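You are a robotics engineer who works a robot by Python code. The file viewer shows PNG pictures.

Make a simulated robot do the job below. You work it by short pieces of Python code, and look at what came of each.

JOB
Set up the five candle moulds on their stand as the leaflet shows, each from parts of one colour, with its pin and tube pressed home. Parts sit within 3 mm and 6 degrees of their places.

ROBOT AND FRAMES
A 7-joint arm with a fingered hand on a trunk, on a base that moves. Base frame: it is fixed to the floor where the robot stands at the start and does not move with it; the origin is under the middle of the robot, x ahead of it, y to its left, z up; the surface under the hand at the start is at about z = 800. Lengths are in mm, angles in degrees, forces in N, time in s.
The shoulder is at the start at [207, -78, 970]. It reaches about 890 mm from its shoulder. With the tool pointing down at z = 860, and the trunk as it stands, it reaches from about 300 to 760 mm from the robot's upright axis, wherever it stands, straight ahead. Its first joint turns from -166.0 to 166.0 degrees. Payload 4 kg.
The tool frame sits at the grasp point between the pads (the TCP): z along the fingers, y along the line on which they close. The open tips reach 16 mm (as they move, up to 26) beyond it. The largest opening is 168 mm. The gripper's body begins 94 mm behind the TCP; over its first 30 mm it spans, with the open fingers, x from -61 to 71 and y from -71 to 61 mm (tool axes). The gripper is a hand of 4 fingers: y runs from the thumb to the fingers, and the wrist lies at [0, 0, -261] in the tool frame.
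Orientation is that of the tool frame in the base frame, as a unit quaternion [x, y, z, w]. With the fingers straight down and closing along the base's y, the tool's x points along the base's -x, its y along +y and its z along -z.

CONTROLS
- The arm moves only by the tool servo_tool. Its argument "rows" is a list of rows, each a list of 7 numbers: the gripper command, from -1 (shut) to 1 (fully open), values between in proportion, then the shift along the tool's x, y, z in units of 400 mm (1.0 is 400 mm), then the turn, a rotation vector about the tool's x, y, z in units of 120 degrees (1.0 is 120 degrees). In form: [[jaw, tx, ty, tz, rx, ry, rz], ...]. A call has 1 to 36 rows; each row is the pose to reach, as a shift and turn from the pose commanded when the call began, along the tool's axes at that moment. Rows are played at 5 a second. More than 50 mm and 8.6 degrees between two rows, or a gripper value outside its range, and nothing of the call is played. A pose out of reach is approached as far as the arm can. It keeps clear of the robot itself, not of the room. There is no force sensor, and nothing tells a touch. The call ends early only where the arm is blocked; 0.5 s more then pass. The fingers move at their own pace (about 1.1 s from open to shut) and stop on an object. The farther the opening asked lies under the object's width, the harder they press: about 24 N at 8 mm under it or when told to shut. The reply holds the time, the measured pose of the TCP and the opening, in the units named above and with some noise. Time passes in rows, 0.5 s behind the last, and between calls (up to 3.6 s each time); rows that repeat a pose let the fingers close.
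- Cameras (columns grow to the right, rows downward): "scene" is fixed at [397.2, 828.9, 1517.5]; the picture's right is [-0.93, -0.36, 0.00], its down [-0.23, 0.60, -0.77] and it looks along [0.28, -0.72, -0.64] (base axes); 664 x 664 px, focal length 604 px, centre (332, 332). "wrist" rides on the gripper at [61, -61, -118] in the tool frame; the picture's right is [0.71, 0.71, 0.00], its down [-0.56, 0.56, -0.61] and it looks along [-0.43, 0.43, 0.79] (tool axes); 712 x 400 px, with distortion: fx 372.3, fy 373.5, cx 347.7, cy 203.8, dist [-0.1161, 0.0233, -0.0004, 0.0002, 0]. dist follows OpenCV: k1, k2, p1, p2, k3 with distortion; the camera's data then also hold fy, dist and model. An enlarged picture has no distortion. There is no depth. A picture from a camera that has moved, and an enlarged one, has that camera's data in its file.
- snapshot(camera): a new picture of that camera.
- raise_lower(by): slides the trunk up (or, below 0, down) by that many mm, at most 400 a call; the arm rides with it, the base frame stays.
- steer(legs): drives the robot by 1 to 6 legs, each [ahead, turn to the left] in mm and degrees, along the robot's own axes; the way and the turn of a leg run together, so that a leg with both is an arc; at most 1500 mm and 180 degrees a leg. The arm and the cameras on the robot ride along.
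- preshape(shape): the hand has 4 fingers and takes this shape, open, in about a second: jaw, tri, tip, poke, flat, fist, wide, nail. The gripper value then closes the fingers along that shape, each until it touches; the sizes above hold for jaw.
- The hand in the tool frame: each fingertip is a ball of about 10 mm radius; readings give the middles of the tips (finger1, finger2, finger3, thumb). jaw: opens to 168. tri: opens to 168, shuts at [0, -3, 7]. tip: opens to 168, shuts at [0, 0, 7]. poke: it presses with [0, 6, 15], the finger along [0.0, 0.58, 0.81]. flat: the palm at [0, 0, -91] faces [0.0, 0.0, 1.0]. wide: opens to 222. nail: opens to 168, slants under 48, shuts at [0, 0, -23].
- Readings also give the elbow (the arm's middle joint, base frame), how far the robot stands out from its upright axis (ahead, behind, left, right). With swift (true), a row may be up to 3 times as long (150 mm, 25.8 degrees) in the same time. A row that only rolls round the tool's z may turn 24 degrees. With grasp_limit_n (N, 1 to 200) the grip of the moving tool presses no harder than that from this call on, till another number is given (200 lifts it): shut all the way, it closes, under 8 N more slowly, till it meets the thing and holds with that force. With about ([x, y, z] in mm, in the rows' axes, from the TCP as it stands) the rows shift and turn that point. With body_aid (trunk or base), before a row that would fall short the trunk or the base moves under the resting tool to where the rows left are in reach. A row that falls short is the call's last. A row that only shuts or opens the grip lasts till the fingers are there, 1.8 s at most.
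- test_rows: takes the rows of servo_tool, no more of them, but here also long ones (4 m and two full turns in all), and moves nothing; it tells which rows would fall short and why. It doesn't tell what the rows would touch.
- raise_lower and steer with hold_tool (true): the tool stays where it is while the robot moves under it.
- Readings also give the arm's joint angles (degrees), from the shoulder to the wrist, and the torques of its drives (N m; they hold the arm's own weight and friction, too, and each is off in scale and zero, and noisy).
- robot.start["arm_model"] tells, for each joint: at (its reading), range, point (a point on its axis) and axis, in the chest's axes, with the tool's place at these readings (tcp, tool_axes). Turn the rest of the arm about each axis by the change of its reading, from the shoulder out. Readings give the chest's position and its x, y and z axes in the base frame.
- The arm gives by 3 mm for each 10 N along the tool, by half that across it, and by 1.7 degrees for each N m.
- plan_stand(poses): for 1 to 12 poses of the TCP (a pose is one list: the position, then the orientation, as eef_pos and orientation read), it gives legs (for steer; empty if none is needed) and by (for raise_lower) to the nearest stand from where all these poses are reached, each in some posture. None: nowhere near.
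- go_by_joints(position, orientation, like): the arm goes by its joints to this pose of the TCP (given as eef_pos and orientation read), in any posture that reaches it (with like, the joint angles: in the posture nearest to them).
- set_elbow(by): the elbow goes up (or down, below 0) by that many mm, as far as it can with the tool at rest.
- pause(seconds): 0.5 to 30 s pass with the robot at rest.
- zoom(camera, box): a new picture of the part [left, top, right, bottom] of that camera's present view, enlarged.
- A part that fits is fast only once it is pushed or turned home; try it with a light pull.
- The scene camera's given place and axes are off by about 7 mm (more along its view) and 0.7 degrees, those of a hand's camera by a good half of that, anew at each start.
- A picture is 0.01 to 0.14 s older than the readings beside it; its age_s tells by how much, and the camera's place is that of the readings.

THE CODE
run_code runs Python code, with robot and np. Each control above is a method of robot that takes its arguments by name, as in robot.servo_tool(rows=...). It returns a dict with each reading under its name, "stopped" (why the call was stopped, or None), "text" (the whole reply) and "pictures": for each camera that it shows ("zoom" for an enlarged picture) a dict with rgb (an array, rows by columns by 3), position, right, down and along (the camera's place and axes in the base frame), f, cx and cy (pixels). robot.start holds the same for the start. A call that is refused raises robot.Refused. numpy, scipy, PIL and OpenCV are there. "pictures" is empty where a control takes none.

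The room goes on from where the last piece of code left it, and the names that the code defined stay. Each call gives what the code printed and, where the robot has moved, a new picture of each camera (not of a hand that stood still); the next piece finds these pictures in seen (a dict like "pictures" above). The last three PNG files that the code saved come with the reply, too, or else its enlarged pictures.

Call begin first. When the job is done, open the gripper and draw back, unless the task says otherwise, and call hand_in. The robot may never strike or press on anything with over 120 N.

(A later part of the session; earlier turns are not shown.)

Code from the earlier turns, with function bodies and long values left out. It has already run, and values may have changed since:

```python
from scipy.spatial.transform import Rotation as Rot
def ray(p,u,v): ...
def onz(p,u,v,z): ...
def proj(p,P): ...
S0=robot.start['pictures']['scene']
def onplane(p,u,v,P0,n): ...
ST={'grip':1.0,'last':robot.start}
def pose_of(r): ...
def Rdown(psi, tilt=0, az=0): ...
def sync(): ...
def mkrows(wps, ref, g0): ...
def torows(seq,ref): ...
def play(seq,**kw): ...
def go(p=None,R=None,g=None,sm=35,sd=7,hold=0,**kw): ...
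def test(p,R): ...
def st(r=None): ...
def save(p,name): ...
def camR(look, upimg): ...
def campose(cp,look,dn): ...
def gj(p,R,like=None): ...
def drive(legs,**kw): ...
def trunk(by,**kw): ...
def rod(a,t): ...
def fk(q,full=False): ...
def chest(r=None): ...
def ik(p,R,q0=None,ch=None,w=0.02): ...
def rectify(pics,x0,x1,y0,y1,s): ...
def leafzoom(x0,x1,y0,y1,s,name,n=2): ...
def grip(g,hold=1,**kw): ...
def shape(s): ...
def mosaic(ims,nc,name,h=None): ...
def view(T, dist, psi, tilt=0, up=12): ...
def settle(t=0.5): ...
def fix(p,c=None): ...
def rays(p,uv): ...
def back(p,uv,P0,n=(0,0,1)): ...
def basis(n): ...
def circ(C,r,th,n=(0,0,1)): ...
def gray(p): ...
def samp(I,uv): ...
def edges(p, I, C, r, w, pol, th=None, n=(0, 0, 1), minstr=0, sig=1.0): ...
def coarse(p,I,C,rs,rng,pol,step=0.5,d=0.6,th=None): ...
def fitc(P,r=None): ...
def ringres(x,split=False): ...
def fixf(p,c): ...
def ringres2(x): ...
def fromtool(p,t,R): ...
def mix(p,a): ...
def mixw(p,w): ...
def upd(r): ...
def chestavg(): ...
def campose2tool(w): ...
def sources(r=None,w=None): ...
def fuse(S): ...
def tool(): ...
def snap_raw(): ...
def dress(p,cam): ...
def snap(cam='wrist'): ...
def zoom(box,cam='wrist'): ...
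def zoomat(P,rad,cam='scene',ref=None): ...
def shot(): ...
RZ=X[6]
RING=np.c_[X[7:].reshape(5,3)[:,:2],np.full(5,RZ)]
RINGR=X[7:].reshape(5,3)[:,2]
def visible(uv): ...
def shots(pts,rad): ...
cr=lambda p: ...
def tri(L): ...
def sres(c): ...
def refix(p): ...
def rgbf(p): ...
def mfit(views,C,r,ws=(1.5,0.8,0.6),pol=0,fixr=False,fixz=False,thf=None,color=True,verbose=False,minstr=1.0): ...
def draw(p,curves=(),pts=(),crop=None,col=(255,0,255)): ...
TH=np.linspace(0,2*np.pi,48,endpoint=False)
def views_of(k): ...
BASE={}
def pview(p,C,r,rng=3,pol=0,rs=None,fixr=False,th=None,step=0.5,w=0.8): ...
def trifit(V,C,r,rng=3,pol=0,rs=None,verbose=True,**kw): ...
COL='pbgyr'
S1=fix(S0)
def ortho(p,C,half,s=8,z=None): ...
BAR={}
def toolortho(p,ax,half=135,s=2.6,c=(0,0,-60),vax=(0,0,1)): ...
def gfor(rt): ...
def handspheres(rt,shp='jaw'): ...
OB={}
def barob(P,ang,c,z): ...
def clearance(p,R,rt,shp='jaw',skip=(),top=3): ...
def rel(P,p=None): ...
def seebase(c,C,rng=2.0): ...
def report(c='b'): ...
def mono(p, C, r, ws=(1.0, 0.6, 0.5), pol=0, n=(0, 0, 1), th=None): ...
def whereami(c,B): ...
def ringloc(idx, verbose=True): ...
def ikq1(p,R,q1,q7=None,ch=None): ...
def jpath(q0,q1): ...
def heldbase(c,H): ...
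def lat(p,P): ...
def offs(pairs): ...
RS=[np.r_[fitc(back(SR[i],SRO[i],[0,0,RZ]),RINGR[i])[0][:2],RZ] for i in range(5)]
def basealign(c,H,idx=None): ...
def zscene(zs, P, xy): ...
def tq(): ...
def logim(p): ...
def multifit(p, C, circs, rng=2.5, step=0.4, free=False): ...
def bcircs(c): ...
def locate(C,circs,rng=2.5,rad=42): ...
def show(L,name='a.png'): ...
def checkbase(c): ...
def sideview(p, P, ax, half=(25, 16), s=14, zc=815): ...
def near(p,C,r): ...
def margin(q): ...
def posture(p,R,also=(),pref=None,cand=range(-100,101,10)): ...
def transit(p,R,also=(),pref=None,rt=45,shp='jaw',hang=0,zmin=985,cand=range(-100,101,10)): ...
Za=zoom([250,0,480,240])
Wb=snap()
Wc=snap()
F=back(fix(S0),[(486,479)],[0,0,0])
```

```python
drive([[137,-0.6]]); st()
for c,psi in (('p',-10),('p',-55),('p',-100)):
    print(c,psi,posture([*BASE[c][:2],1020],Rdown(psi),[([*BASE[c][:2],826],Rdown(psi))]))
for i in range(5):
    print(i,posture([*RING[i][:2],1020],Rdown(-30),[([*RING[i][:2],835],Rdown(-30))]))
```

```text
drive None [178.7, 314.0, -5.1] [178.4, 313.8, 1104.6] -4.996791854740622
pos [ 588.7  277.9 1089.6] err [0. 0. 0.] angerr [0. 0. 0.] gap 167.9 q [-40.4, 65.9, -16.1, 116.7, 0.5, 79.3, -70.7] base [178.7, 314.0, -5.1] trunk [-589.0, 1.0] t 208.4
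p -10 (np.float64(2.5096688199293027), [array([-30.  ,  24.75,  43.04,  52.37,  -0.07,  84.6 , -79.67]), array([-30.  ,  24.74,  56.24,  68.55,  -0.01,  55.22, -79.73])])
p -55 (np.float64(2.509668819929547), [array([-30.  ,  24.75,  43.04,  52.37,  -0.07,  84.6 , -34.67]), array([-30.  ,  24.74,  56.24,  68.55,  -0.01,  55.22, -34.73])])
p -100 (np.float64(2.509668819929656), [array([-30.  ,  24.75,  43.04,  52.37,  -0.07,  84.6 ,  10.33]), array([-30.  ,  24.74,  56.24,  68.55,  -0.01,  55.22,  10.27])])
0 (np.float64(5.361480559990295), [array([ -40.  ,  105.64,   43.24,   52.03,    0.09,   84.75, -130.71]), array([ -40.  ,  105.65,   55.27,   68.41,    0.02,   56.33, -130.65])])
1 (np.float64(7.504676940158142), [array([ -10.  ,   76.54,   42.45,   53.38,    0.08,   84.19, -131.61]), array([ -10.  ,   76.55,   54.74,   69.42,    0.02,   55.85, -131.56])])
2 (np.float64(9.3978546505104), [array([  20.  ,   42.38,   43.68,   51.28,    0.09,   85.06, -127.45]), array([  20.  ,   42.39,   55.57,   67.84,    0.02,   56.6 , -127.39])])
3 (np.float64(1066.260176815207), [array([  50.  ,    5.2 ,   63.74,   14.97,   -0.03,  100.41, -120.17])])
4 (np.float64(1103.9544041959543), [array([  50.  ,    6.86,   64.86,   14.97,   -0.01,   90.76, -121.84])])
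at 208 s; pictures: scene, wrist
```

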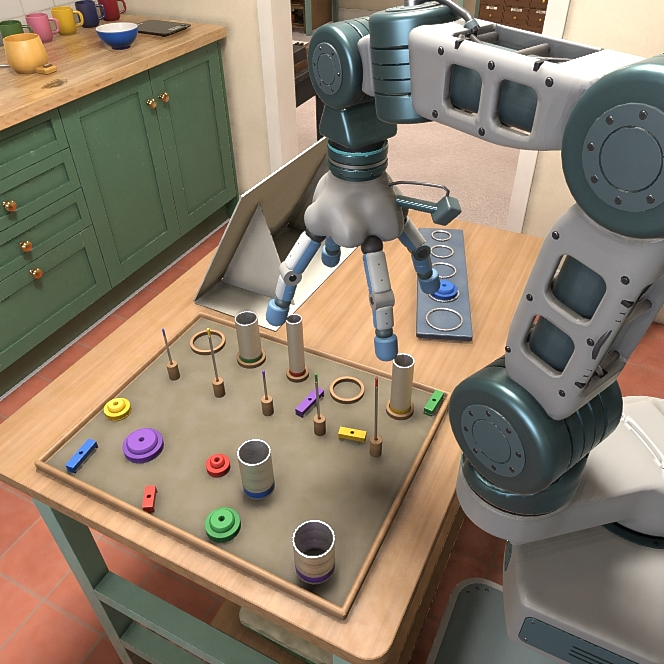

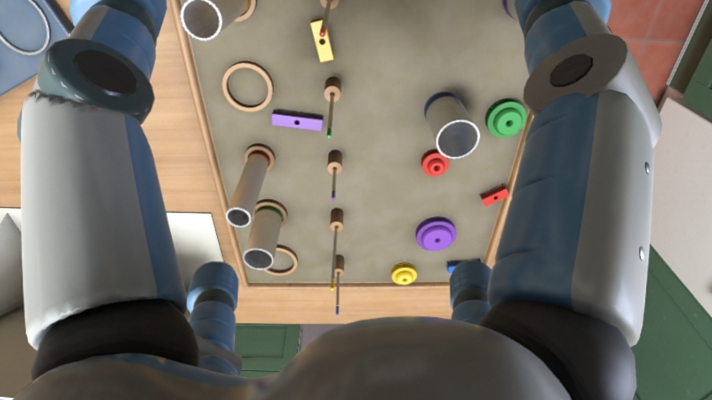

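```python
def approach(P,find=None,hs=(45,15,4,0),axis=(0,0,1),verbose=True):
    # bring the TCP to P from above; find() gives the seen error of the target's place
    P=np.array(P,float); bias=[]; b=np.zeros(3)
    for h in hs:
        Tg=P+np.array(axis)*h; go(Tg-b,sm=15 if h>20 else 6,hold=1); t,R=tool(); dv=find() if find else np.zeros(3)
        bias.append(t-dv-ST['cmd'][0]); w=np.array([0.6**k for k in range(len(bias))][::-1]); b=(np.array(bias)*w[:,None]).sum(0)/w.sum()
        if verbose: print(' h',h,'err',t-dv-Tg,'seen',dv,'tq',tq()[2:6])
    return b
def findbase(c,B):
    def f():
        z=zoomat(B,42,'wrist'); C,e=multifit(z,B,bcircs(c),rng=2.0); ST['pic']=draw(z,[circ(C+[0,0,dz],r,TH) for r,dz in bcircs(c)]); return C-B
    return f
grip(gfor(44))
Rg=Rdown(-10); B=BASE['p']; print(clearance([*B[:2],825],Rg,44,skip=['base_p']))
transit([*B[:2],1020],Rg,[([*B[:2],826],Rg)]);st()
approach([*B[:2],825],findbase('p',B)); st(); save(ST['pic'],'a.png')
```

```text
[(17.6, 'base_y'), (22.8, 'bar_b'), (26.4, 'rim')]
posture [array([-30.,  25.,  43.,  52.,  -0.,  85., -80.]), array([-30.,  25.,  56.,  69.,  -0.,  55., -80.])] 3 path [ 588.67  273.   1020.      0.  ] [ 882.35  380.98 1096.24    0.15] (104.1, 'pin_y')
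pos [ 881.1  380.4 1020. ] err [-1.25 -0.58  0.  ] angerr [-0.33  0.14  0.02] gap 67.3 q [-26.4, 19.7, 41.9, 54.5, 2.1, 83.8, -80.3] base [178.5, 314.0, -5.1] trunk [-589.0, 1.0] t 213.1
 h 45 err [-1.57 -0.3  -1.36] seen [ 1.41 -0.18  0.  ] tq [-17.97  -4.15   0.13  -0.03]
 h 15 err [-0.32  0.28  2.4 ] seen [ 1.43 -0.77  0.  ] tq [-17.98  -4.57   0.04  -0.03]
 h 4 err [0.77 0.31 0.31] seen [ 0.69 -0.21  0.  ] tq [-18.36  -4.09   0.02  -0.03]
 h 0 err [ 1.05  0.72 -1.43] seen [ 0.82 -0.06  0.  ] tq [-18.14  -3.97   0.1    0.  ]
pos [884.6 381.9 823.6] err [ 0.87  0.94 -1.1 ] angerr [-0.23  0.02  0.02] gap 67.3 q [-29.9, 24.5, 57.0, 67.6, 0.3, 55.5, -79.8] base [178.6, 314.0, -5.1] trunk [-589.0, 1.0] t 218.4
at 218 s; pictures: scene, wrist, a.png
```

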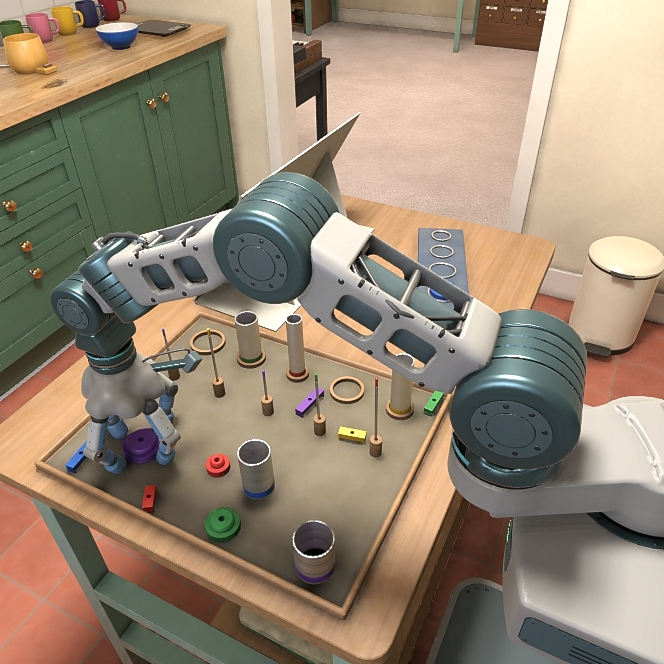

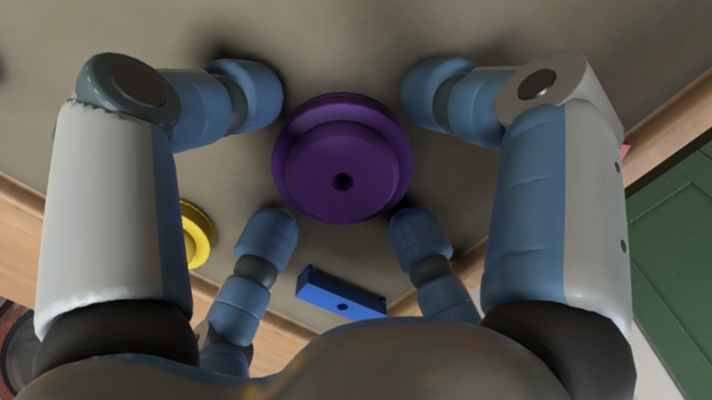

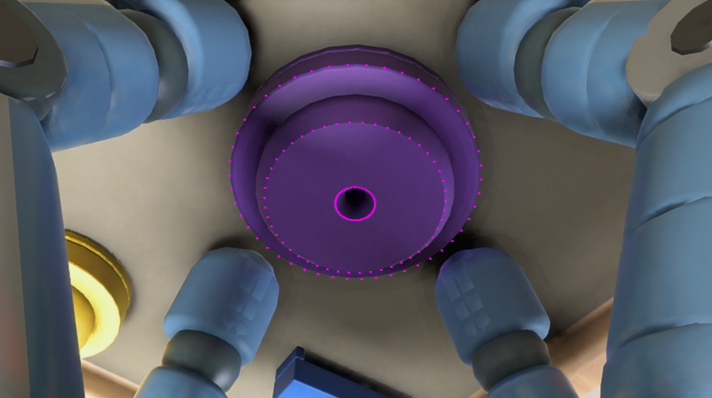

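```python
def inhand(c,H0=(0,0,0),rng=2.0):
    t,R=tool(); C=t+R.apply(H0); z=zoomat(C,42,'wrist'); Q,e=multifit(z,C,bcircs(c),rng=rng,free=True); Q,e=multifit(z,Q,bcircs(c),rng=0,free=True)
    ST['pic']=draw(z,[circ(Q+[0,0,dz],r,TH) for r,dz in bcircs(c)]); return rel(Q,z),e
print(inhand('p'))
r=grip(-1,3,grasp_limit_n=10); print(r['finger_gap'],r['fingertips'],inhand('p'))
r=go(ST['cmd'][0]+[0,0,15],sm=4,hold=1); H,e=inhand('p'); print(r['finger_gap'],r['fingertips'],H,e)
save(ST['pic'],'a.png')
```

```text
(array([ 0.47, -0.52, -0.95]), 0.05818237007848026)
52.2 [[36.4, -0.4, 7.9], [0.2, 35.5, 5.9], [-34.6, -0.1, 6.8], [0.1, -35.0, 6.0]] (array([ 0.06,  0.17, -1.29]), 0.06598349348498633)
52.4 [[36.4, -0.4, 7.9], [0.2, 35.5, 5.9], [-34.6, -0.1, 6.8], [0.1, -35.0, 6.0]] [-0.02  0.21 -1.23] 0.06733546012859959
at 221 s; pictures: scene, wrist, a.png
```

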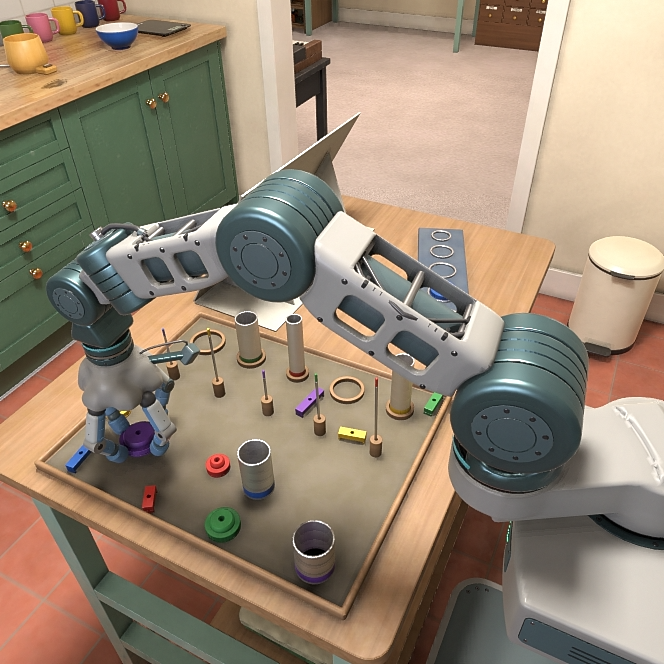

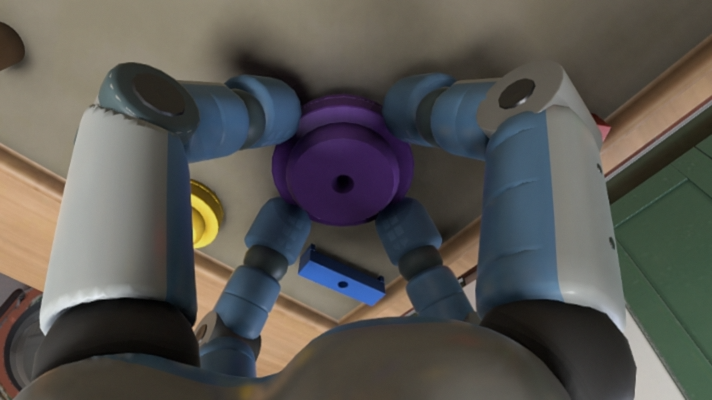

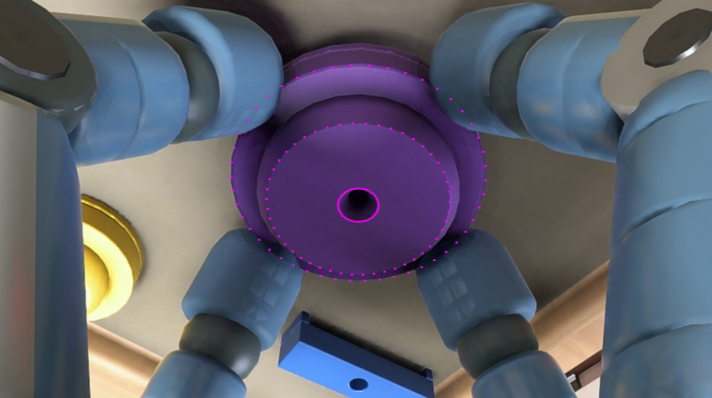

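```python
def sight(q,Tg):
    c,C=chestavg(); a,M,pts=fk(q,True); P=c+pts@C.T; o=S1['position']; d=np.array(Tg)-o; d/=np.linalg.norm(d); m=1e9
    for i,j,r in((1,2,85),(2,3,65),(3,4,65),(4,5,55)):
        for t in np.linspace(0,1,8):
            v=P[i]+(P[j]-P[i])*t-o; m=min(m,np.linalg.norm(v-d*(v@d))-r)
    return m
def posture(p,R,also=(),pref=None,cand=range(-100,101,10),see=None):
    best=None
    for q1 in cand:
        sc=0;qs=[]
        for pp,RR in [(p,R)]+list(also):
            q,e=ikq1(pp,RR,q1); qs.append(q)
            sc+=1000*(e>0.3)+e+max(0,45-q[3])*1.5+max(0,q[3]-118)+abs(q[4])*0.3+max(0,15-margin(q))*3+max(0,30-q[5])
            if sc>1000: break
        if see is not None: sc+=max(0,50-sight(qs[-1],see))*0.7
        sc+=0.08*abs(q1-(ST['last']['joint angles'][0] if pref is None else pref))+0.08*abs(qs[0][1])
        if best is None or sc<best[0]: best=(sc,qs)
    return best
def transit(p,R,also=(),pref=None,rt=45,shp='jaw',hang=0,zmin=985,cand=range(-100,101,10),see=None):
    sc,qs=posture(p,R,also,pref,cand,see); q=qs[0]; q0=np.array(ST['last']['joint angles']); P=jpath(q0,q); c,C=chestavg()
    cl=min(clearance(c+C@fk(q0+(q-q0)*t)[0],Rot.from_matrix(C@fk(q0+(q-q0)*t)[1]),rt,shp,top=1)[0] for t in np.linspace(0,1,21))
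    print('posture',[x.round() for x in qs],round(sc),'path',P.min(0),P.max(0),cl,None if see is None else round(sight(qs[-1],see)))
    if sc>1000 or cl[0]<25 or P[:,2].min()-hang<zmin: raise Exception('transit not safe')
    return gj(p,R,like=q)
OB['base_p']=[]
go(ST['cmd'][0]*[1,1,0]+[0,0,1020],sm=20)
transit([640,260,1030],Rdown(-20),pref=0)
Rp=Rdown(-30); transit([*RING[0][:2],1020],Rp,[([*RING[0][:2],835],Rp)],see=RING[0]);st()
go([*RING[0][:2],850],sm=20,hold=1);st()
def heldbase(c,H):
    i=COL.index(c); t,R=tool(); C=t+R.apply(H); cs=bcircs(c)
    zw=zoomat(C,42,'wrist'); zs=zoomat(C,55)
    Qm,e=multifit(zw,C,cs,rng=1.2,free=True); b,eb=multifit(zs,Qm,cs,rng=3)
    Q,res=tri([(zw,proj(zw,Qm)[0]),(zs,proj(zs,b)[0])])
    print('  mono',Qm-RING[i],'scene',b-RING[i],'tri',Q-RING[i],'res',round(np.linalg.norm(res[0])*2,2),'inhand',rel(Qm,zw),round(e,2),round(eb,2))
    mosaic([draw(zw,[circ(Qm+[0,0,dz],r,TH) for r,dz in cs]+[circ(RING[i],RINGR[i],TH)]),draw(zs,[circ(b+[0,0,dz],r,TH) for r,dz in cs])],2,'a.png',h=450)
    return Qm,b,zw,zs
d,zw,zs=basealign('p',H)
```

```text
posture [array([ 40., -58.,  -5., 117.,  -0.,  67., -57.])] 8 path [ 640.    260.   1020.65    0.  ] [ 884.83  380.15 1044.75    0.28] (64.4, 'pin_r') None
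posture [array([ 80., -49.,   9., 104.,  -0.,  67., -96.]), array([ 80., -49.,  30., 116.,  -0.,  34., -96.])] 7 path [ 537.93  -62.63 1020.      0.  ] [ 642.76  260.02 1029.44    0.12] (63.9, 'pin_r') 164
pos [ 538.5  -63.8 1020.2] err [ 0.57 -1.17  0.2 ] angerr [0.25 0.05 0.2 ] gap 51.7 q [78.4, -46.7, 7.8, 105.2, -0.4, 67.1, -96.5] base [178.6, 314.0, -5.1] trunk [-589.0, 1.0] t 227.6
pos [537.7 -62.9 850.7] err [-0.23 -0.27  0.7 ] angerr [0.   0.   0.09] gap 52.4 q [78.1, -46.6, 27.3, 116.9, 0.0, 35.9, -96.7] base [178.5, 314.0, -5.1] trunk [-589.0, 1.0] t 230.1
  mono [ 0.52 -0.16 31.9 ] scene [ 0.38 -0.28 31.9 ] tri [ 0.4  -0.17 32.01] res 0.08 inhand [-0.47  0.12 -1.69] 0.06 0.08
  ring 0 [-0.3  -0.52  0.  ] 0.1 39
  ring 1 [-0.21 -0.11  0.  ] 0.06 23
offset [0.35 0.05]
at 230 s; pictures: scene, wrist, a.png
```

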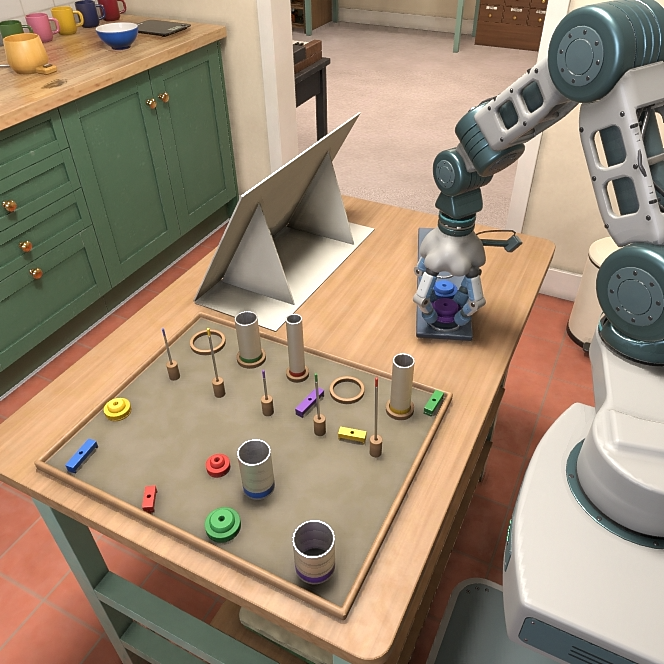

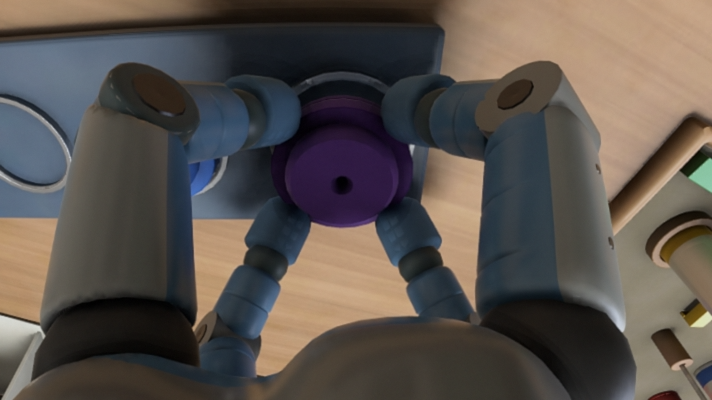

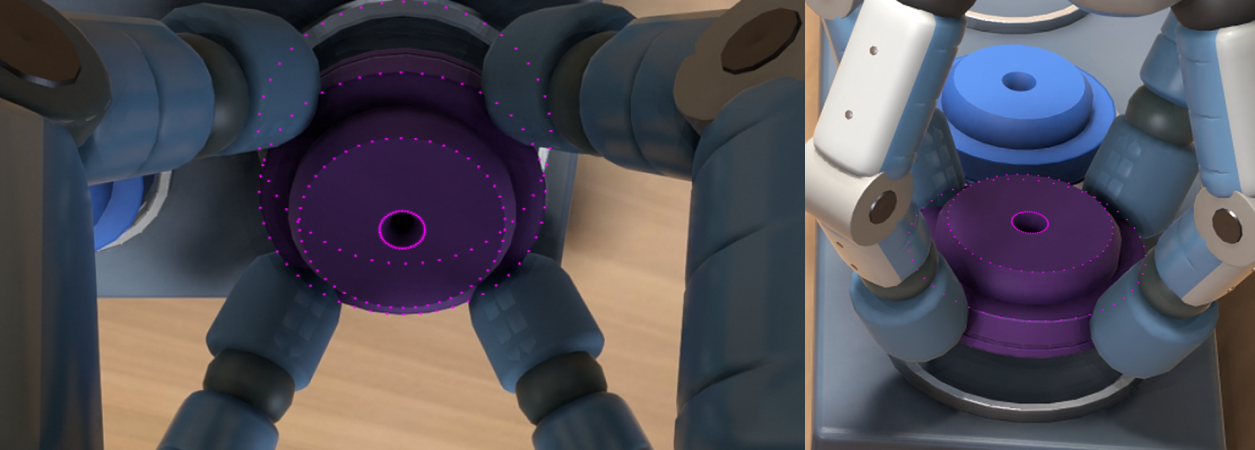

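```python
def setbase(c,H,d,rt,h0):
    i=COL.index(c); cs=bcircs(c)
    go(ST['cmd'][0]-np.r_[d,h0-22.5],sm=5,hold=2); d,zw,zs=basealign(c,H)
    if np.linalg.norm(d)>1.5: print('off'); return False
    go(ST['cmd'][0]-np.r_[d*0.7,0]); t0=tq(); last=None
    for k in range(7):
        go(ST['cmd'][0]-[0,0,2],hold=1); t,R=tool(); C=t+R.apply(H); zs=zoomat(C,55); b,e=multifit(zs,C,cs,rng=2.5); top=zscene(zs,b,RS[i])-RZ
        print(round(ST['cmd'][0][2],1),round(t[2],2),'top',round(top,2),'lat',round(lat(zs,RS[i])@(b-RS[i])[:2],2),tq()-t0)
        if last is not None and last-top<0.6: break
        last=top
    if top>18.3: print('not down'); return False
    go(ST['cmd'][0]+[0,0,2.3]); grip(gfor(rt),2); go(ST['cmd'][0]+[0,0,70],sm=12,hold=1)
    L=checkbase(c); OB['base_'+c]=[(*RING[i][:2],29-3*i,827),(*RING[i][:2],23-3*i,835)]; return True
setbase('p',H,d,43,31.9)
```

```text
mono [ 0.18 -0.15 21.84] scene [ 0.24 -0.89 21.84] tri [ 0.04 -0.24 22.25] res 0.24 inhand [-0.5   0.18 -1.52] 0.05 0.06
  ring 0 [-0.44 -0.67  0.  ] 0.07 51
  ring 1 [-0.75 -0.21  0.  ] 0.05 27
offset [0.1  0.13]
838.6 837.87 top 19.39 lat -0.13 [-0.04 -0.07 -0.12  0.01  0.    0.01  0.  ]
836.6 836.85 top 18.23 lat -0.1 [-0.09 -0.06 -0.03  0.19  0.   -0.01 -0.02]
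834.6 835.52 top 17.26 lat -0.87 [-0.02 -0.16  1.26  0.47  0.02 -0.03  0.  ]
832.6 834.0 top 16.81 lat -0.71 [-0.12 -0.03  1.64  0.81  0.01  0.   -0.01]
p top-ring [-0.39  0.1  15.79] 0.14 scene [-0.47  0.33 15.8 ] wrist [-0.31  0.1  15.8 ]
at 239 s; pictures: scene, wrist, a.png
```

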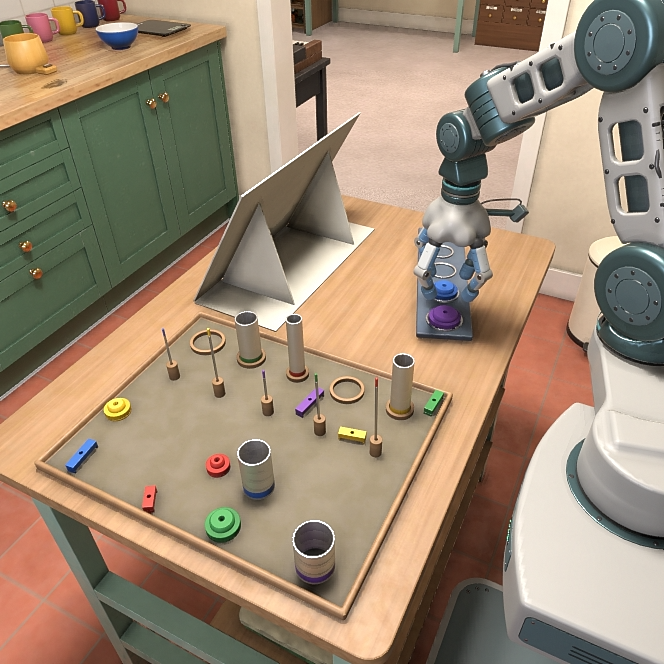

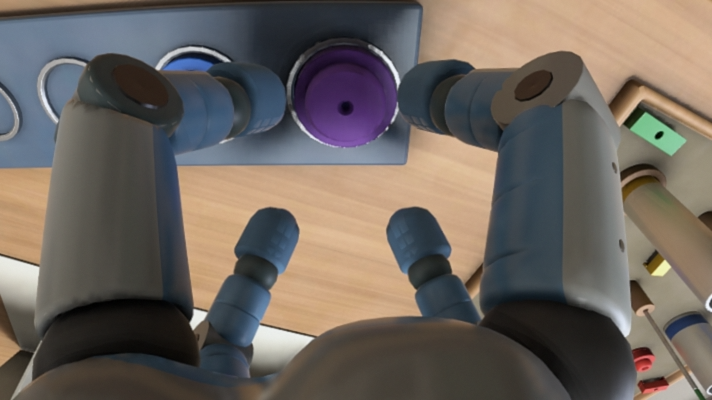

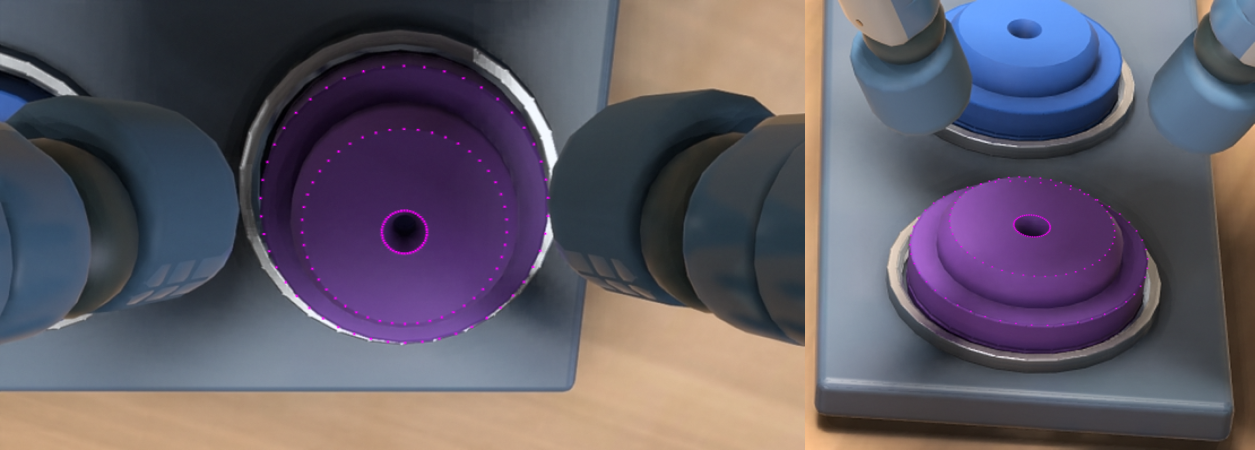

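```python
go(ST['cmd'][0]*[1,1,0]+[0,0,1030],sm=25)
B=BASE['y']
for psi in (-5,175):
    for tilt in (4,6,8,10):
        R=Rdown(psi,tilt,-5); p=np.r_[B[:2],818.5]-R.apply([0,0,6.5]); sc,qs=posture(p,R,cand=range(-30,31,5))
        print(psi,tilt,qs[0].round(),round(sc),clearance(p,R,35,'tip',skip=['base_y']), 'idle z',(p+R.apply([[124,0,-12],[-124,0,-12]]))[:,2])
B=BAR['b']
for psi in (-89,91):
    for tilt in (4,6,8):
        R=Rdown(psi,tilt,1); p=np.r_[B[:2],819]-R.apply([0,0,6.5]); sc,qs=posture(p,R,cand=range(-30,31,5))
        print(psi,tilt,qs[0].round(),round(sc),clearance(p,R,22,'tip',skip=['base_y','bar_b']))
```

```text
-5 4 [ -5.  -3.  72.  39.   1.  66. -83.] 17 [(14.9, 'bar_b'), (20.2, 'rim'), (30.6, 'pin_b')] idle z [828.31 845.6 ]
-5 6 [ -5.  -3.  68.  47.   2.  60. -83.] 7 [(14.6, 'bar_b'), (20.1, 'rim'), (29.6, 'pin_b')] idle z [823.94 849.86]
-5 8 [ -5.  -3.  65.  53.   2.  54. -83.] 7 [(14.3, 'bar_b'), (20.1, 'rim'), (28.5, 'pin_b')] idle z [819.56 854.08]
-5 10 [ -5.  -4.  62.  58.   2.  50. -83.] 8 [(14.0, 'bar_b'), (20.1, 'rim'), (26.2, 'pin_y')] idle z [815.19 858.25]
175 4 [-5. -3. 72. 39.  1. 66. 97.] 17 [(14.9, 'bar_b'), (20.2, 'rim'), (30.6, 'pin_b')] idle z [845.6  828.31]
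175 6 [-5. -3. 68. 47.  2. 60. 97.] 7 [(14.6, 'bar_b'), (20.1, 'rim'), (29.6, 'pin_b')] idle z [849.86 823.94]
175 8 [-5. -3. 65. 53.  2. 54. 97.] 7 [(14.3, 'bar_b'), (20.1, 'rim'), (28.5, 'pin_b')] idle z [854.08 819.56]
175 10 [-5. -4. 62. 58.  2. 50. 97.] 8 [(14.0, 'bar_b'), (20.1, 'rim'), (27.6, 'pin_b')] idle z [858.25 815.19]
-89 4 [-15.   0.  72.  39.   2.  66.   8.] 18 [(11.7, 'rim'), (57.1, 'hold_b'), (63.0, 'bar_r')]
-89 6 [-15.  -0.  68.  47.   2.  60.   7.] 8 [(12.6, 'rim'), (56.8, 'hold_b'), (60.6, 'bar_r')]
-89 8 [-15.  -0.  65.  53.   2.  55.   7.] 8 [(13.5, 'rim'), (56.6, 'hold_b'), (58.3, 'bar_r')]
91 4 [  -5.  -13.   74.   35.    2.   67. -170.] 62 [(11.7, 'rim'), (57.1, 'hold_b'), (63.0, 'bar_r')]
91 6 [  -5.  -13.   69.   44.    3.   61. -170.] 49 [(12.6, 'rim'), (56.8, 'hold_b'), (60.6, 'bar_r')]
91 8 [   0.  -20.   67.   48.    4.   57. -169.] 45 [(13.5, 'rim'), (56.6, 'hold_b'), (58.3, 'bar_r')]
at 241 s; pictures: scene, wrist
```

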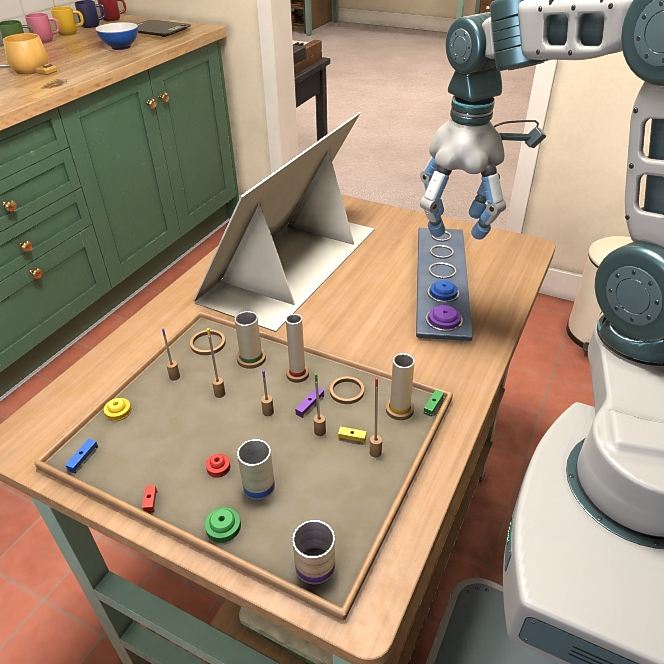

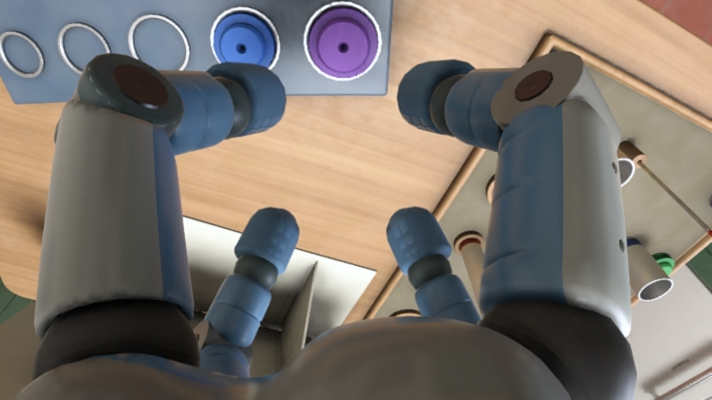

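```python
def pathcl(wps,R,rt,shp,skip=()):
    out=[]
    for a,b in zip(wps[:-1],wps[1:]):
        a=np.array(a,float);b=np.array(b,float)
        out.append(min(clearance(a+(b-a)*t,R,rt,shp,skip,top=1)[0] for t in np.linspace(0,1,12)))
    return out
B=BASE['y']; Rg=Rdown(-5,4,-5); PG=np.r_[B[:2],818.8]-Rg.apply([0,0,6.5]); print(PG)
wps=[[870,385,1020],[925,375,915],PG+[0,0,45],PG]
print(pathcl(wps,Rg,35,'tip',['base_y']),[ikq1(w,Rg,-5) for w in wps])
transit([640,260,1040],Rdown(-20),pref=20)
shape('tip'); r=grip(gfor(35),2); print(r['fingertips'])
transit(wps[0],Rg,[(PG,Rg)],shp='tip',cand=(-10,-5));st()
go(wps[1],sm=20);st()
approach(PG,findbase('y',B),hs=(45,15)); st(); save(ST['pic'],'a.png')
```

```text
[962.63 334.56 825.28]
[(73.6, 'pin_b'), (30.9, 'pin_b'), (15.1, 'bar_b')] [(array([ -5.  , -10.39,  31.47,  71.52,   3.66,  73.11, -78.13]), np.float64(1.5681283106845934e-05)), (array([ -5.  ,  -7.94,  51.06,  59.37,   2.17,  65.65, -79.06]), np.float64(6.430342560668246e-06)), (array([ -5.  ,  -3.07,  67.27,  38.31,   1.68,  70.45, -83.52]), np.float64(6.150415485520135e-06)), (array([ -5.  ,  -3.03,  71.88,  38.6 ,   1.35,  65.55, -83.21]), np.float64(3.967924687794018e-06))]
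posture [array([ 40., -58.,  -5., 116.,   0.,  69., -57.])] 6 path [ 536.42  -61.62 1027.61    0.  ] [ 642.32  260.   1040.      0.1 ] (73.5, 'pin_r') None
[[123.6, 0.2, -14.0], [-0.4, 34.4, 7.4], [-124.1, 0.1, -12.8], [0.5, -35.1, 7.3]]
posture [array([-10.,  -3.,  31.,  72.,   3.,  73., -80.]), array([-10.,   4.,  72.,  38.,   1.,  66., -85.])] 16 path [ 639.73  259.64 1020.      0.1 ] [ 870.    385.   1043.82    4.  ] (95.6, 'pin_r') None
pos [ 870.   384.6 1019.9] err [ 0.  -0.4 -0.1] angerr [-0.06 -0.01  0.06] gap 48.0 q [-9.9, -3.6, 30.9, 72.6, 3.1, 72.6, -79.4] base [178.5, 314.0, -5.1] trunk [-589.0, 1.0] t 248.1
pos [923.8 374.3 914.7] err [-1.2 -0.7 -0.3] angerr [-0.06 -0.13 -0.05] gap 48.0 q [-8.9, -2.8, 50.3, 60.9, 1.9, 64.8, -80.0] base [178.5, 314.0, -5.1] trunk [-589.0, 1.0] t 249.8
 h 45 err [-1.78  0.36  0.29] seen [ 1.48 -0.49  0.  ] tq [-19.84  -4.54   0.15  -0.13]
 h 15 err [-0.11 -0.28 -0.38] seen [1.66 0.15 0.  ] tq [-20.16  -4.53   0.11  -0.1 ]
pos [965.1 333.9 840.2] err [ 0.68 -0.29  0.21] angerr [-0.06 -0.13 -0.05] gap 48.0 q [-6.6, -0.9, 70.5, 38.4, 1.3, 67.0, -83.7] base [178.6, 314.0, -5.1] trunk [-589.0, 1.0] t 252.7
at 253 s; pictures: scene, wrist, a.png
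```

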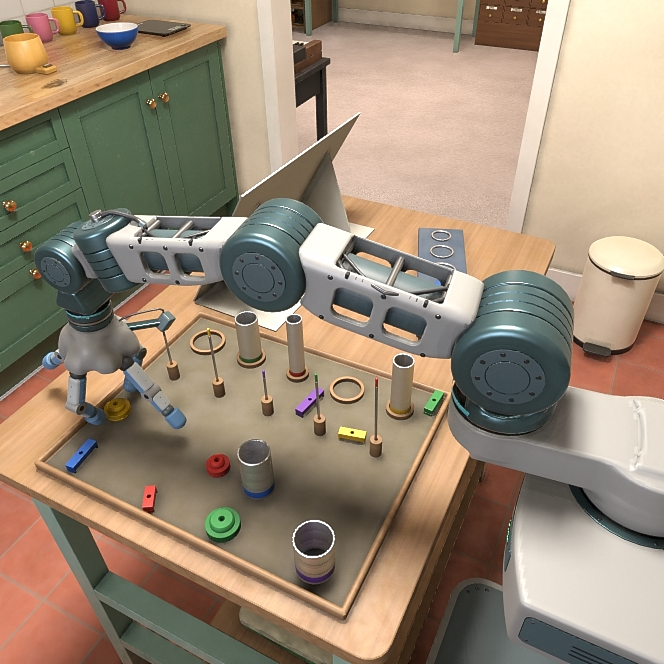

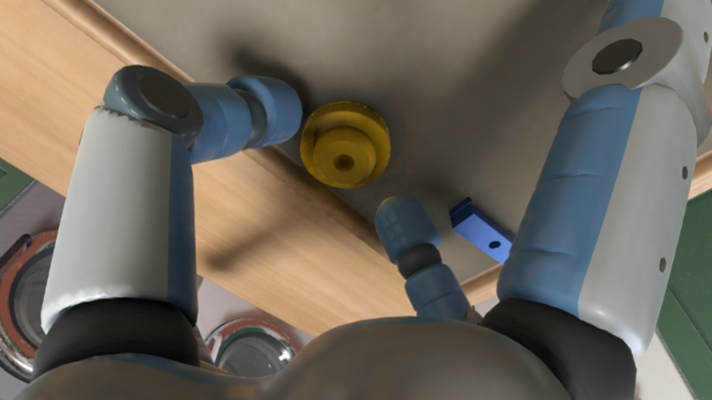

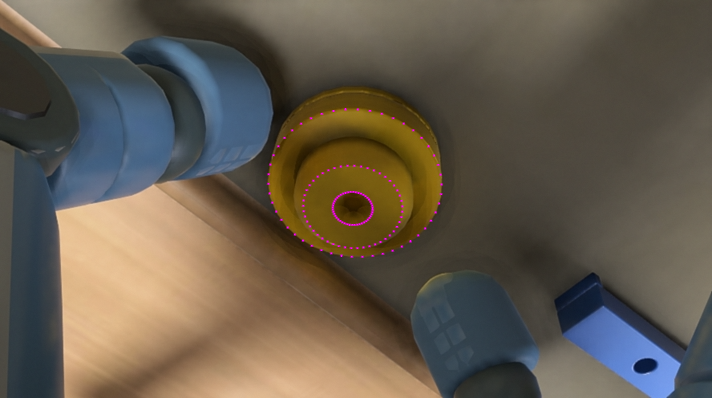

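```python
def inhand(c,H0=(0,0,0),rng=2.0):
    t,R=tool(); C=t+R.apply(H0); z=zoomat(C,42,'wrist'); Q,e=multifit(z,C,bcircs(c),rng=rng,free=True); Q,e=multifit(z,Q,bcircs(c),rng=0,free=True)
    ST['pic']=draw(z,[circ(Q+[0,0,dz],r,TH) for r,dz in bcircs(c)]); return rel(Q,z),e
want=Rg.inv().apply(B-PG)
go(ST['cmd'][0]-[0,0,11],sm=5,hold=1); H,e=inhand('y',[0,0,3.5]); dw=Rg.apply(H-want); print(want,H,dw)
go(ST['cmd'][0]+dw,sm=5,hold=1); H,e=inhand('y',want); print(H,tq())
r=grip(-1,3,grasp_limit_n=10); print(r['finger_gap'],r['fingertips'],inhand('y',want))
r=go(ST['cmd'][0]+[0,0,12],sm=3,hold=1); H,e=inhand('y',want); print(r['finger_gap'],r['fingertips'],H,e)
mosaic([ST['pic'],zoomat(B,60)],2,'a.png',h=450)
```

```text
[-0.5   0.   -0.63] [-0.16 -0.08  2.49] [-0.12 -0.07 -3.14]
[-0.32 -0.16  0.05] [ -0.61   0.47 -20.    -4.77   0.06  -0.11  -0.05]
35.2 [[109.1, 0.4, -0.5], [0.5, 27.7, 7.3], [-108.7, 0.0, 0.1], [0.6, -25.5, 6.7]] (array([-0.15,  0.89, -0.63]), 0.06626173225687504)
35.2 [[96.9, 0.0, 5.3], [0.5, 27.7, 7.3], [-97.8, 0.3, 4.8], [0.6, -25.5, 6.7]] [-0.29  1.05 -0.33] 0.05327796239125426
at 257 s; pictures: scene, wrist, a.png
```

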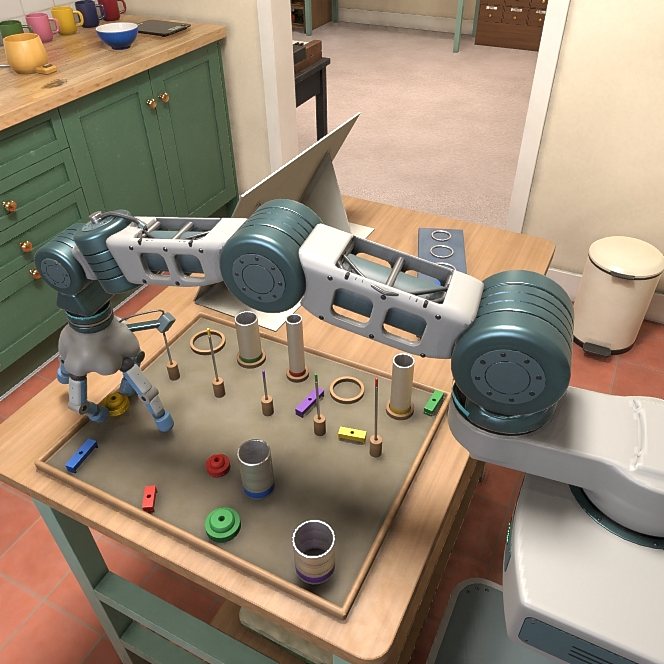

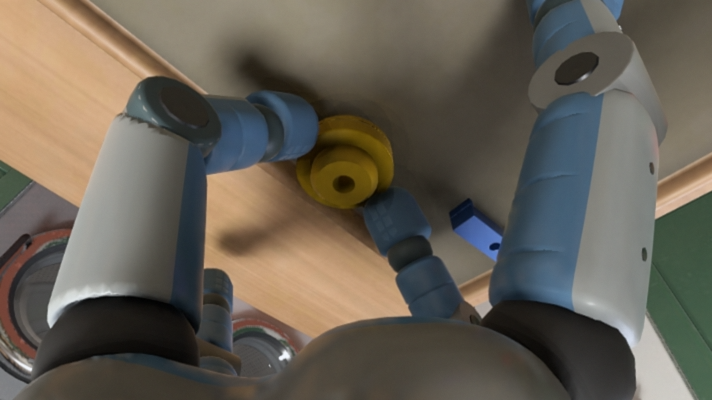

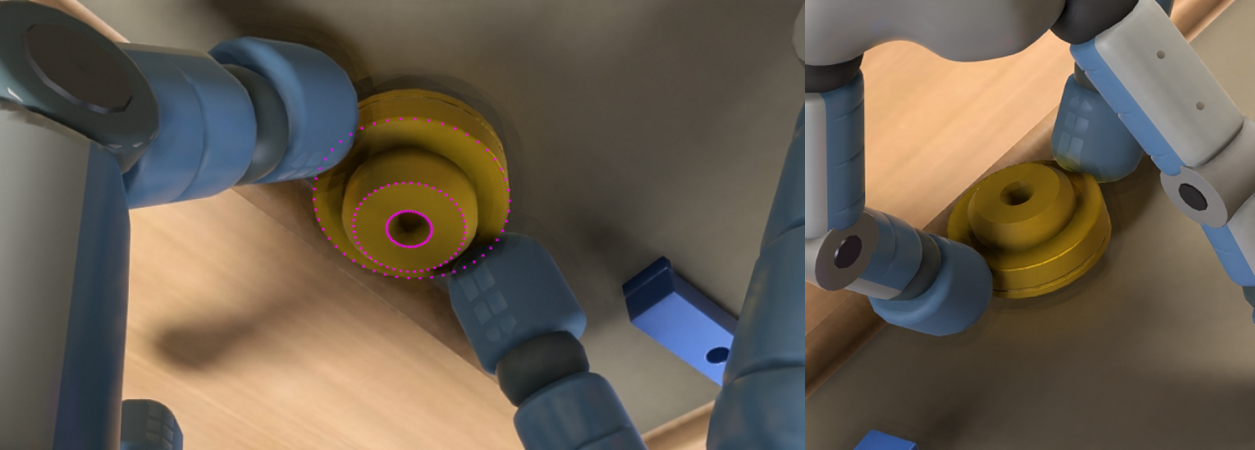

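```python
r=go(ST['cmd'][0]+[0,0,15],sm=5); print(r['fingertips'])
for k in range(6):
    r=settle(1.0); print(r['time'],r['finger_gap'],r['fingertips'])
print(inhand('y',want)); save(ST['pic'],'a.png')
```

```text
[[96.9, 0.0, 5.3], [0.5, 27.7, 7.3], [-97.8, 0.3, 4.8], [0.6, -25.5, 6.7]]
259.0 35.2 [[96.9, 0.0, 5.3], [0.5, 27.7, 7.3], [-97.8, 0.3, 4.8], [0.6, -25.5, 6.7]]
260.0 35.2 [[96.9, 0.0, 5.3], [0.5, 27.7, 7.3], [-97.8, 0.3, 4.8], [0.6, -25.5, 6.7]]
261.0 34.7 [[96.9, 0.0, 5.3], [-0.3, 25.7, 6.1], [-96.2, 0.6, 5.3], [0.0, -27.1, 7.0]]
262.0 34.7 [[96.9, 0.0, 5.3], [-0.3, 25.7, 6.1], [-96.2, 0.6, 5.3], [0.0, -27.1, 7.0]]
263.0 34.4 [[96.9, 0.0, 5.3], [0.0, 26.5, 7.1], [-96.2, 0.6, 5.3], [0.0, -27.1, 7.0]]
264.0 34.4 [[96.9, 0.0, 5.3], [0.0, 26.5, 7.1], [-96.2, 0.6, 5.3], [0.0, -27.1, 7.0]]
(array([-0.25,  0.23, -0.25]), 0.06396825844806431)
at 264 s; pictures: scene, wrist, a.png
```

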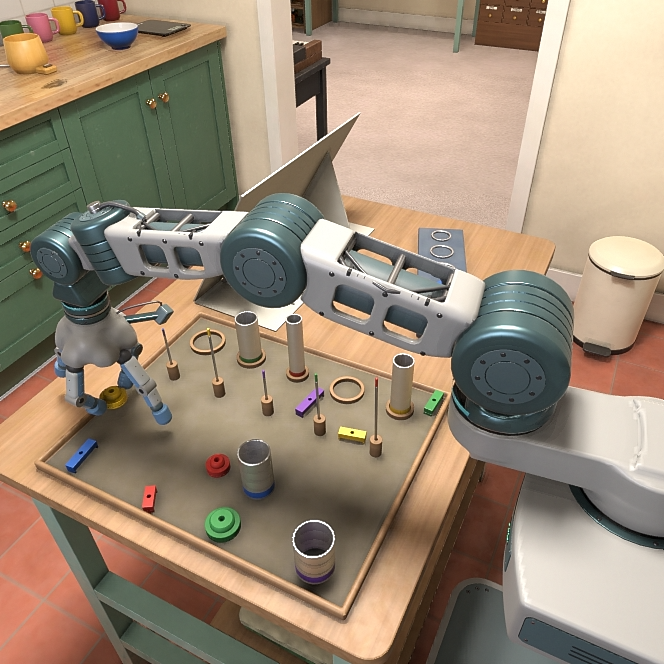

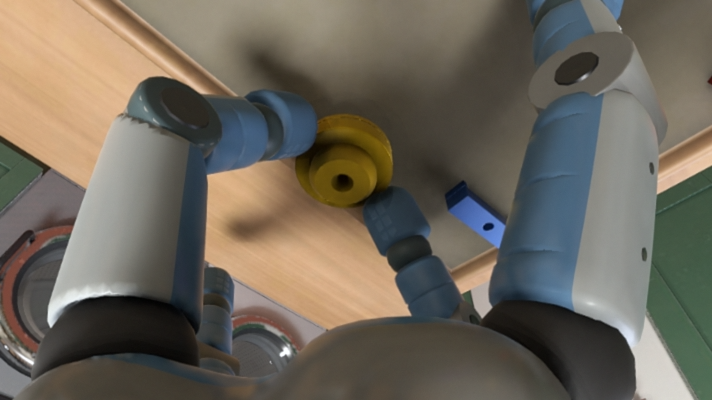

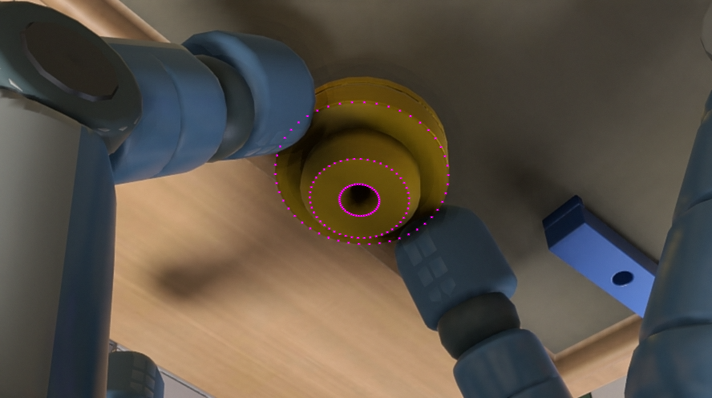

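```python
def handspheres(rt,shp='jaw'):
    S=[]
    for k,d in enumerate([(1,0),(0,1),(-1,0),(0,-1)]):
        d=np.array(d,float); kn=(np.interp(rt,[8,11,27,45,94],[49,51,61,71,78]),np.interp(rt,[11,27,45,94],[-40,-42,-46,-49]))
        L=[(kn,(rt,7))]
        if shp[:3]=='tip' and k%2==0: L=[((88,-58),(124,-12))]+([((83,-53),(110,-1)),((78,-49),(96,6))] if shp=='tip2' else [])
        for kn,tp in L:
            for a,c in(((46,-92),kn),(kn,tp)):
                for t in np.linspace(0,1,6):
                    rr=a[0]+(c[0]-a[0])*t; S.append([*(d*rr),a[1]+(c[1]-a[1])*t,14 if not(c is tp and t>0.9) else 12])
    for a in np.arange(0,360,30): S.append([35*np.cos(np.radians(a)),35*np.sin(np.radians(a)),-115,26])
    S+=[[0,0,-115,26],[0,0,-160,40],[0,0,-210,48],[0,0,-261,60],[66,-66,-126,22],[48,-48,-128,12],[62,-62,-152,10]]
    return np.array(S)
OB['base_y']=[]
res=[]
for x in (820,835,850):
    for y in (330,345,360):
        a=max((clearance([x,y,826],Rdown(ps),35,'tip2',top=1)[0],ps) for ps in range(-60,60,10)); b=max((clearance([x,y,826],Rdown(ps),35,'jaw',top=1)[0],ps) for ps in range(-90,0,10))
        print(x,y,a,b)
```

```text
820 330 ((11.6, 'pin_y'), 20) ((12.9, 'base_r'), -10)
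820 345 ((21.6, 'pin_y'), 10) ((17.9, 'base_r'), -70)
820 360 ((13.8, 'bar_b'), 30) ((13.4, 'base_r'), -60)
835 330 ((13.2, 'pin_y'), 20) ((24.2, 'pin_y'), -60)
835 345 ((19.3, 'base_r'), 10) ((26.7, 'base_r'), -70)
835 360 ((11.7, 'base_g'), -40) ((22.9, 'base_r'), -60)
850 330 ((14.0, 'pin_y'), 10) ((27.1, 'pin_y'), -60)
850 345 ((16.7, 'base_r'), 10) ((39.9, 'base_r'), -60)
850 360 ((21.0, 'base_r'), -40) ((33.5, 'bar_r'), -50)
at 264 s; pictures: none, as the robot has not moved
```

```python
def touchdown(step=1.5,n=8,thr=0.7,verbose=True):
    t0=tq()
    for k in range(n):
        go(ST['cmd'][0]-[0,0,step],hold=1); dq=tq()-t0
        if verbose: print('  down',round(ST['cmd'][0][2],1),round(tool()[0][2],1),dq[2:6])
        if dq[2]+dq[3]>thr: return True
    return False
go([930,350,870],Rdown(0),sm=15); go([835,345,870],Rdown(10),sm=15); go([835,345,831],sm=8,hold=1); st()
print(inhand('y',want)); touchdown(thr=1.0)
go(ST['cmd'][0]+[0,0,1.5]); r=grip(gfor(35),2); print(r['fingertips']); go(ST['cmd'][0]+[0,0,60],sm=12,hold=1)
L=locate(np.array([835,345,826.]),bcircs('y'),rng=4); print(L['Q'],L['res'],L['a'],L['b']); show(L)
```

```text
pos [835.3 345.7 831.1] err [0.3 0.7 0.1] angerr [-0.24  0.09 -0.13] gap 34.4 q [-3.0, -7.6, 43.5, 91.9, 0.1, 44.5, -94.3] base [178.5, 314.0, -5.1] trunk [-589.0, 1.0] t 268.5
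(array([-1.49,  1.35,  2.  ]), 0.10427544129866506)
  down 829.5 829.2 [ 0.06 -0.09 -0.01 -0.05]
  down 828.0 828.2 [-0.19  0.   -0.02 -0.03]
  down 826.5 825.9 [ 0.14  0.04 -0.03  0.05]
  down 825.0 825.3 [-0.21  0.14 -0.02 -0.09]
  down 823.5 824.4 [0.77 0.33 0.09 0.  ]
[[121.4, 0.1, -10.8], [0.1, 34.7, 6.8], [-123.4, -0.1, -12.0], [0.1, -34.9, 7.4]]
[833.84 344.88 825.91] 0.5521631666318687 [834.09 344.97 826.  ] [833.48 344.93 826.  ]
at 275 s; pictures: scene, wrist, a.png
```

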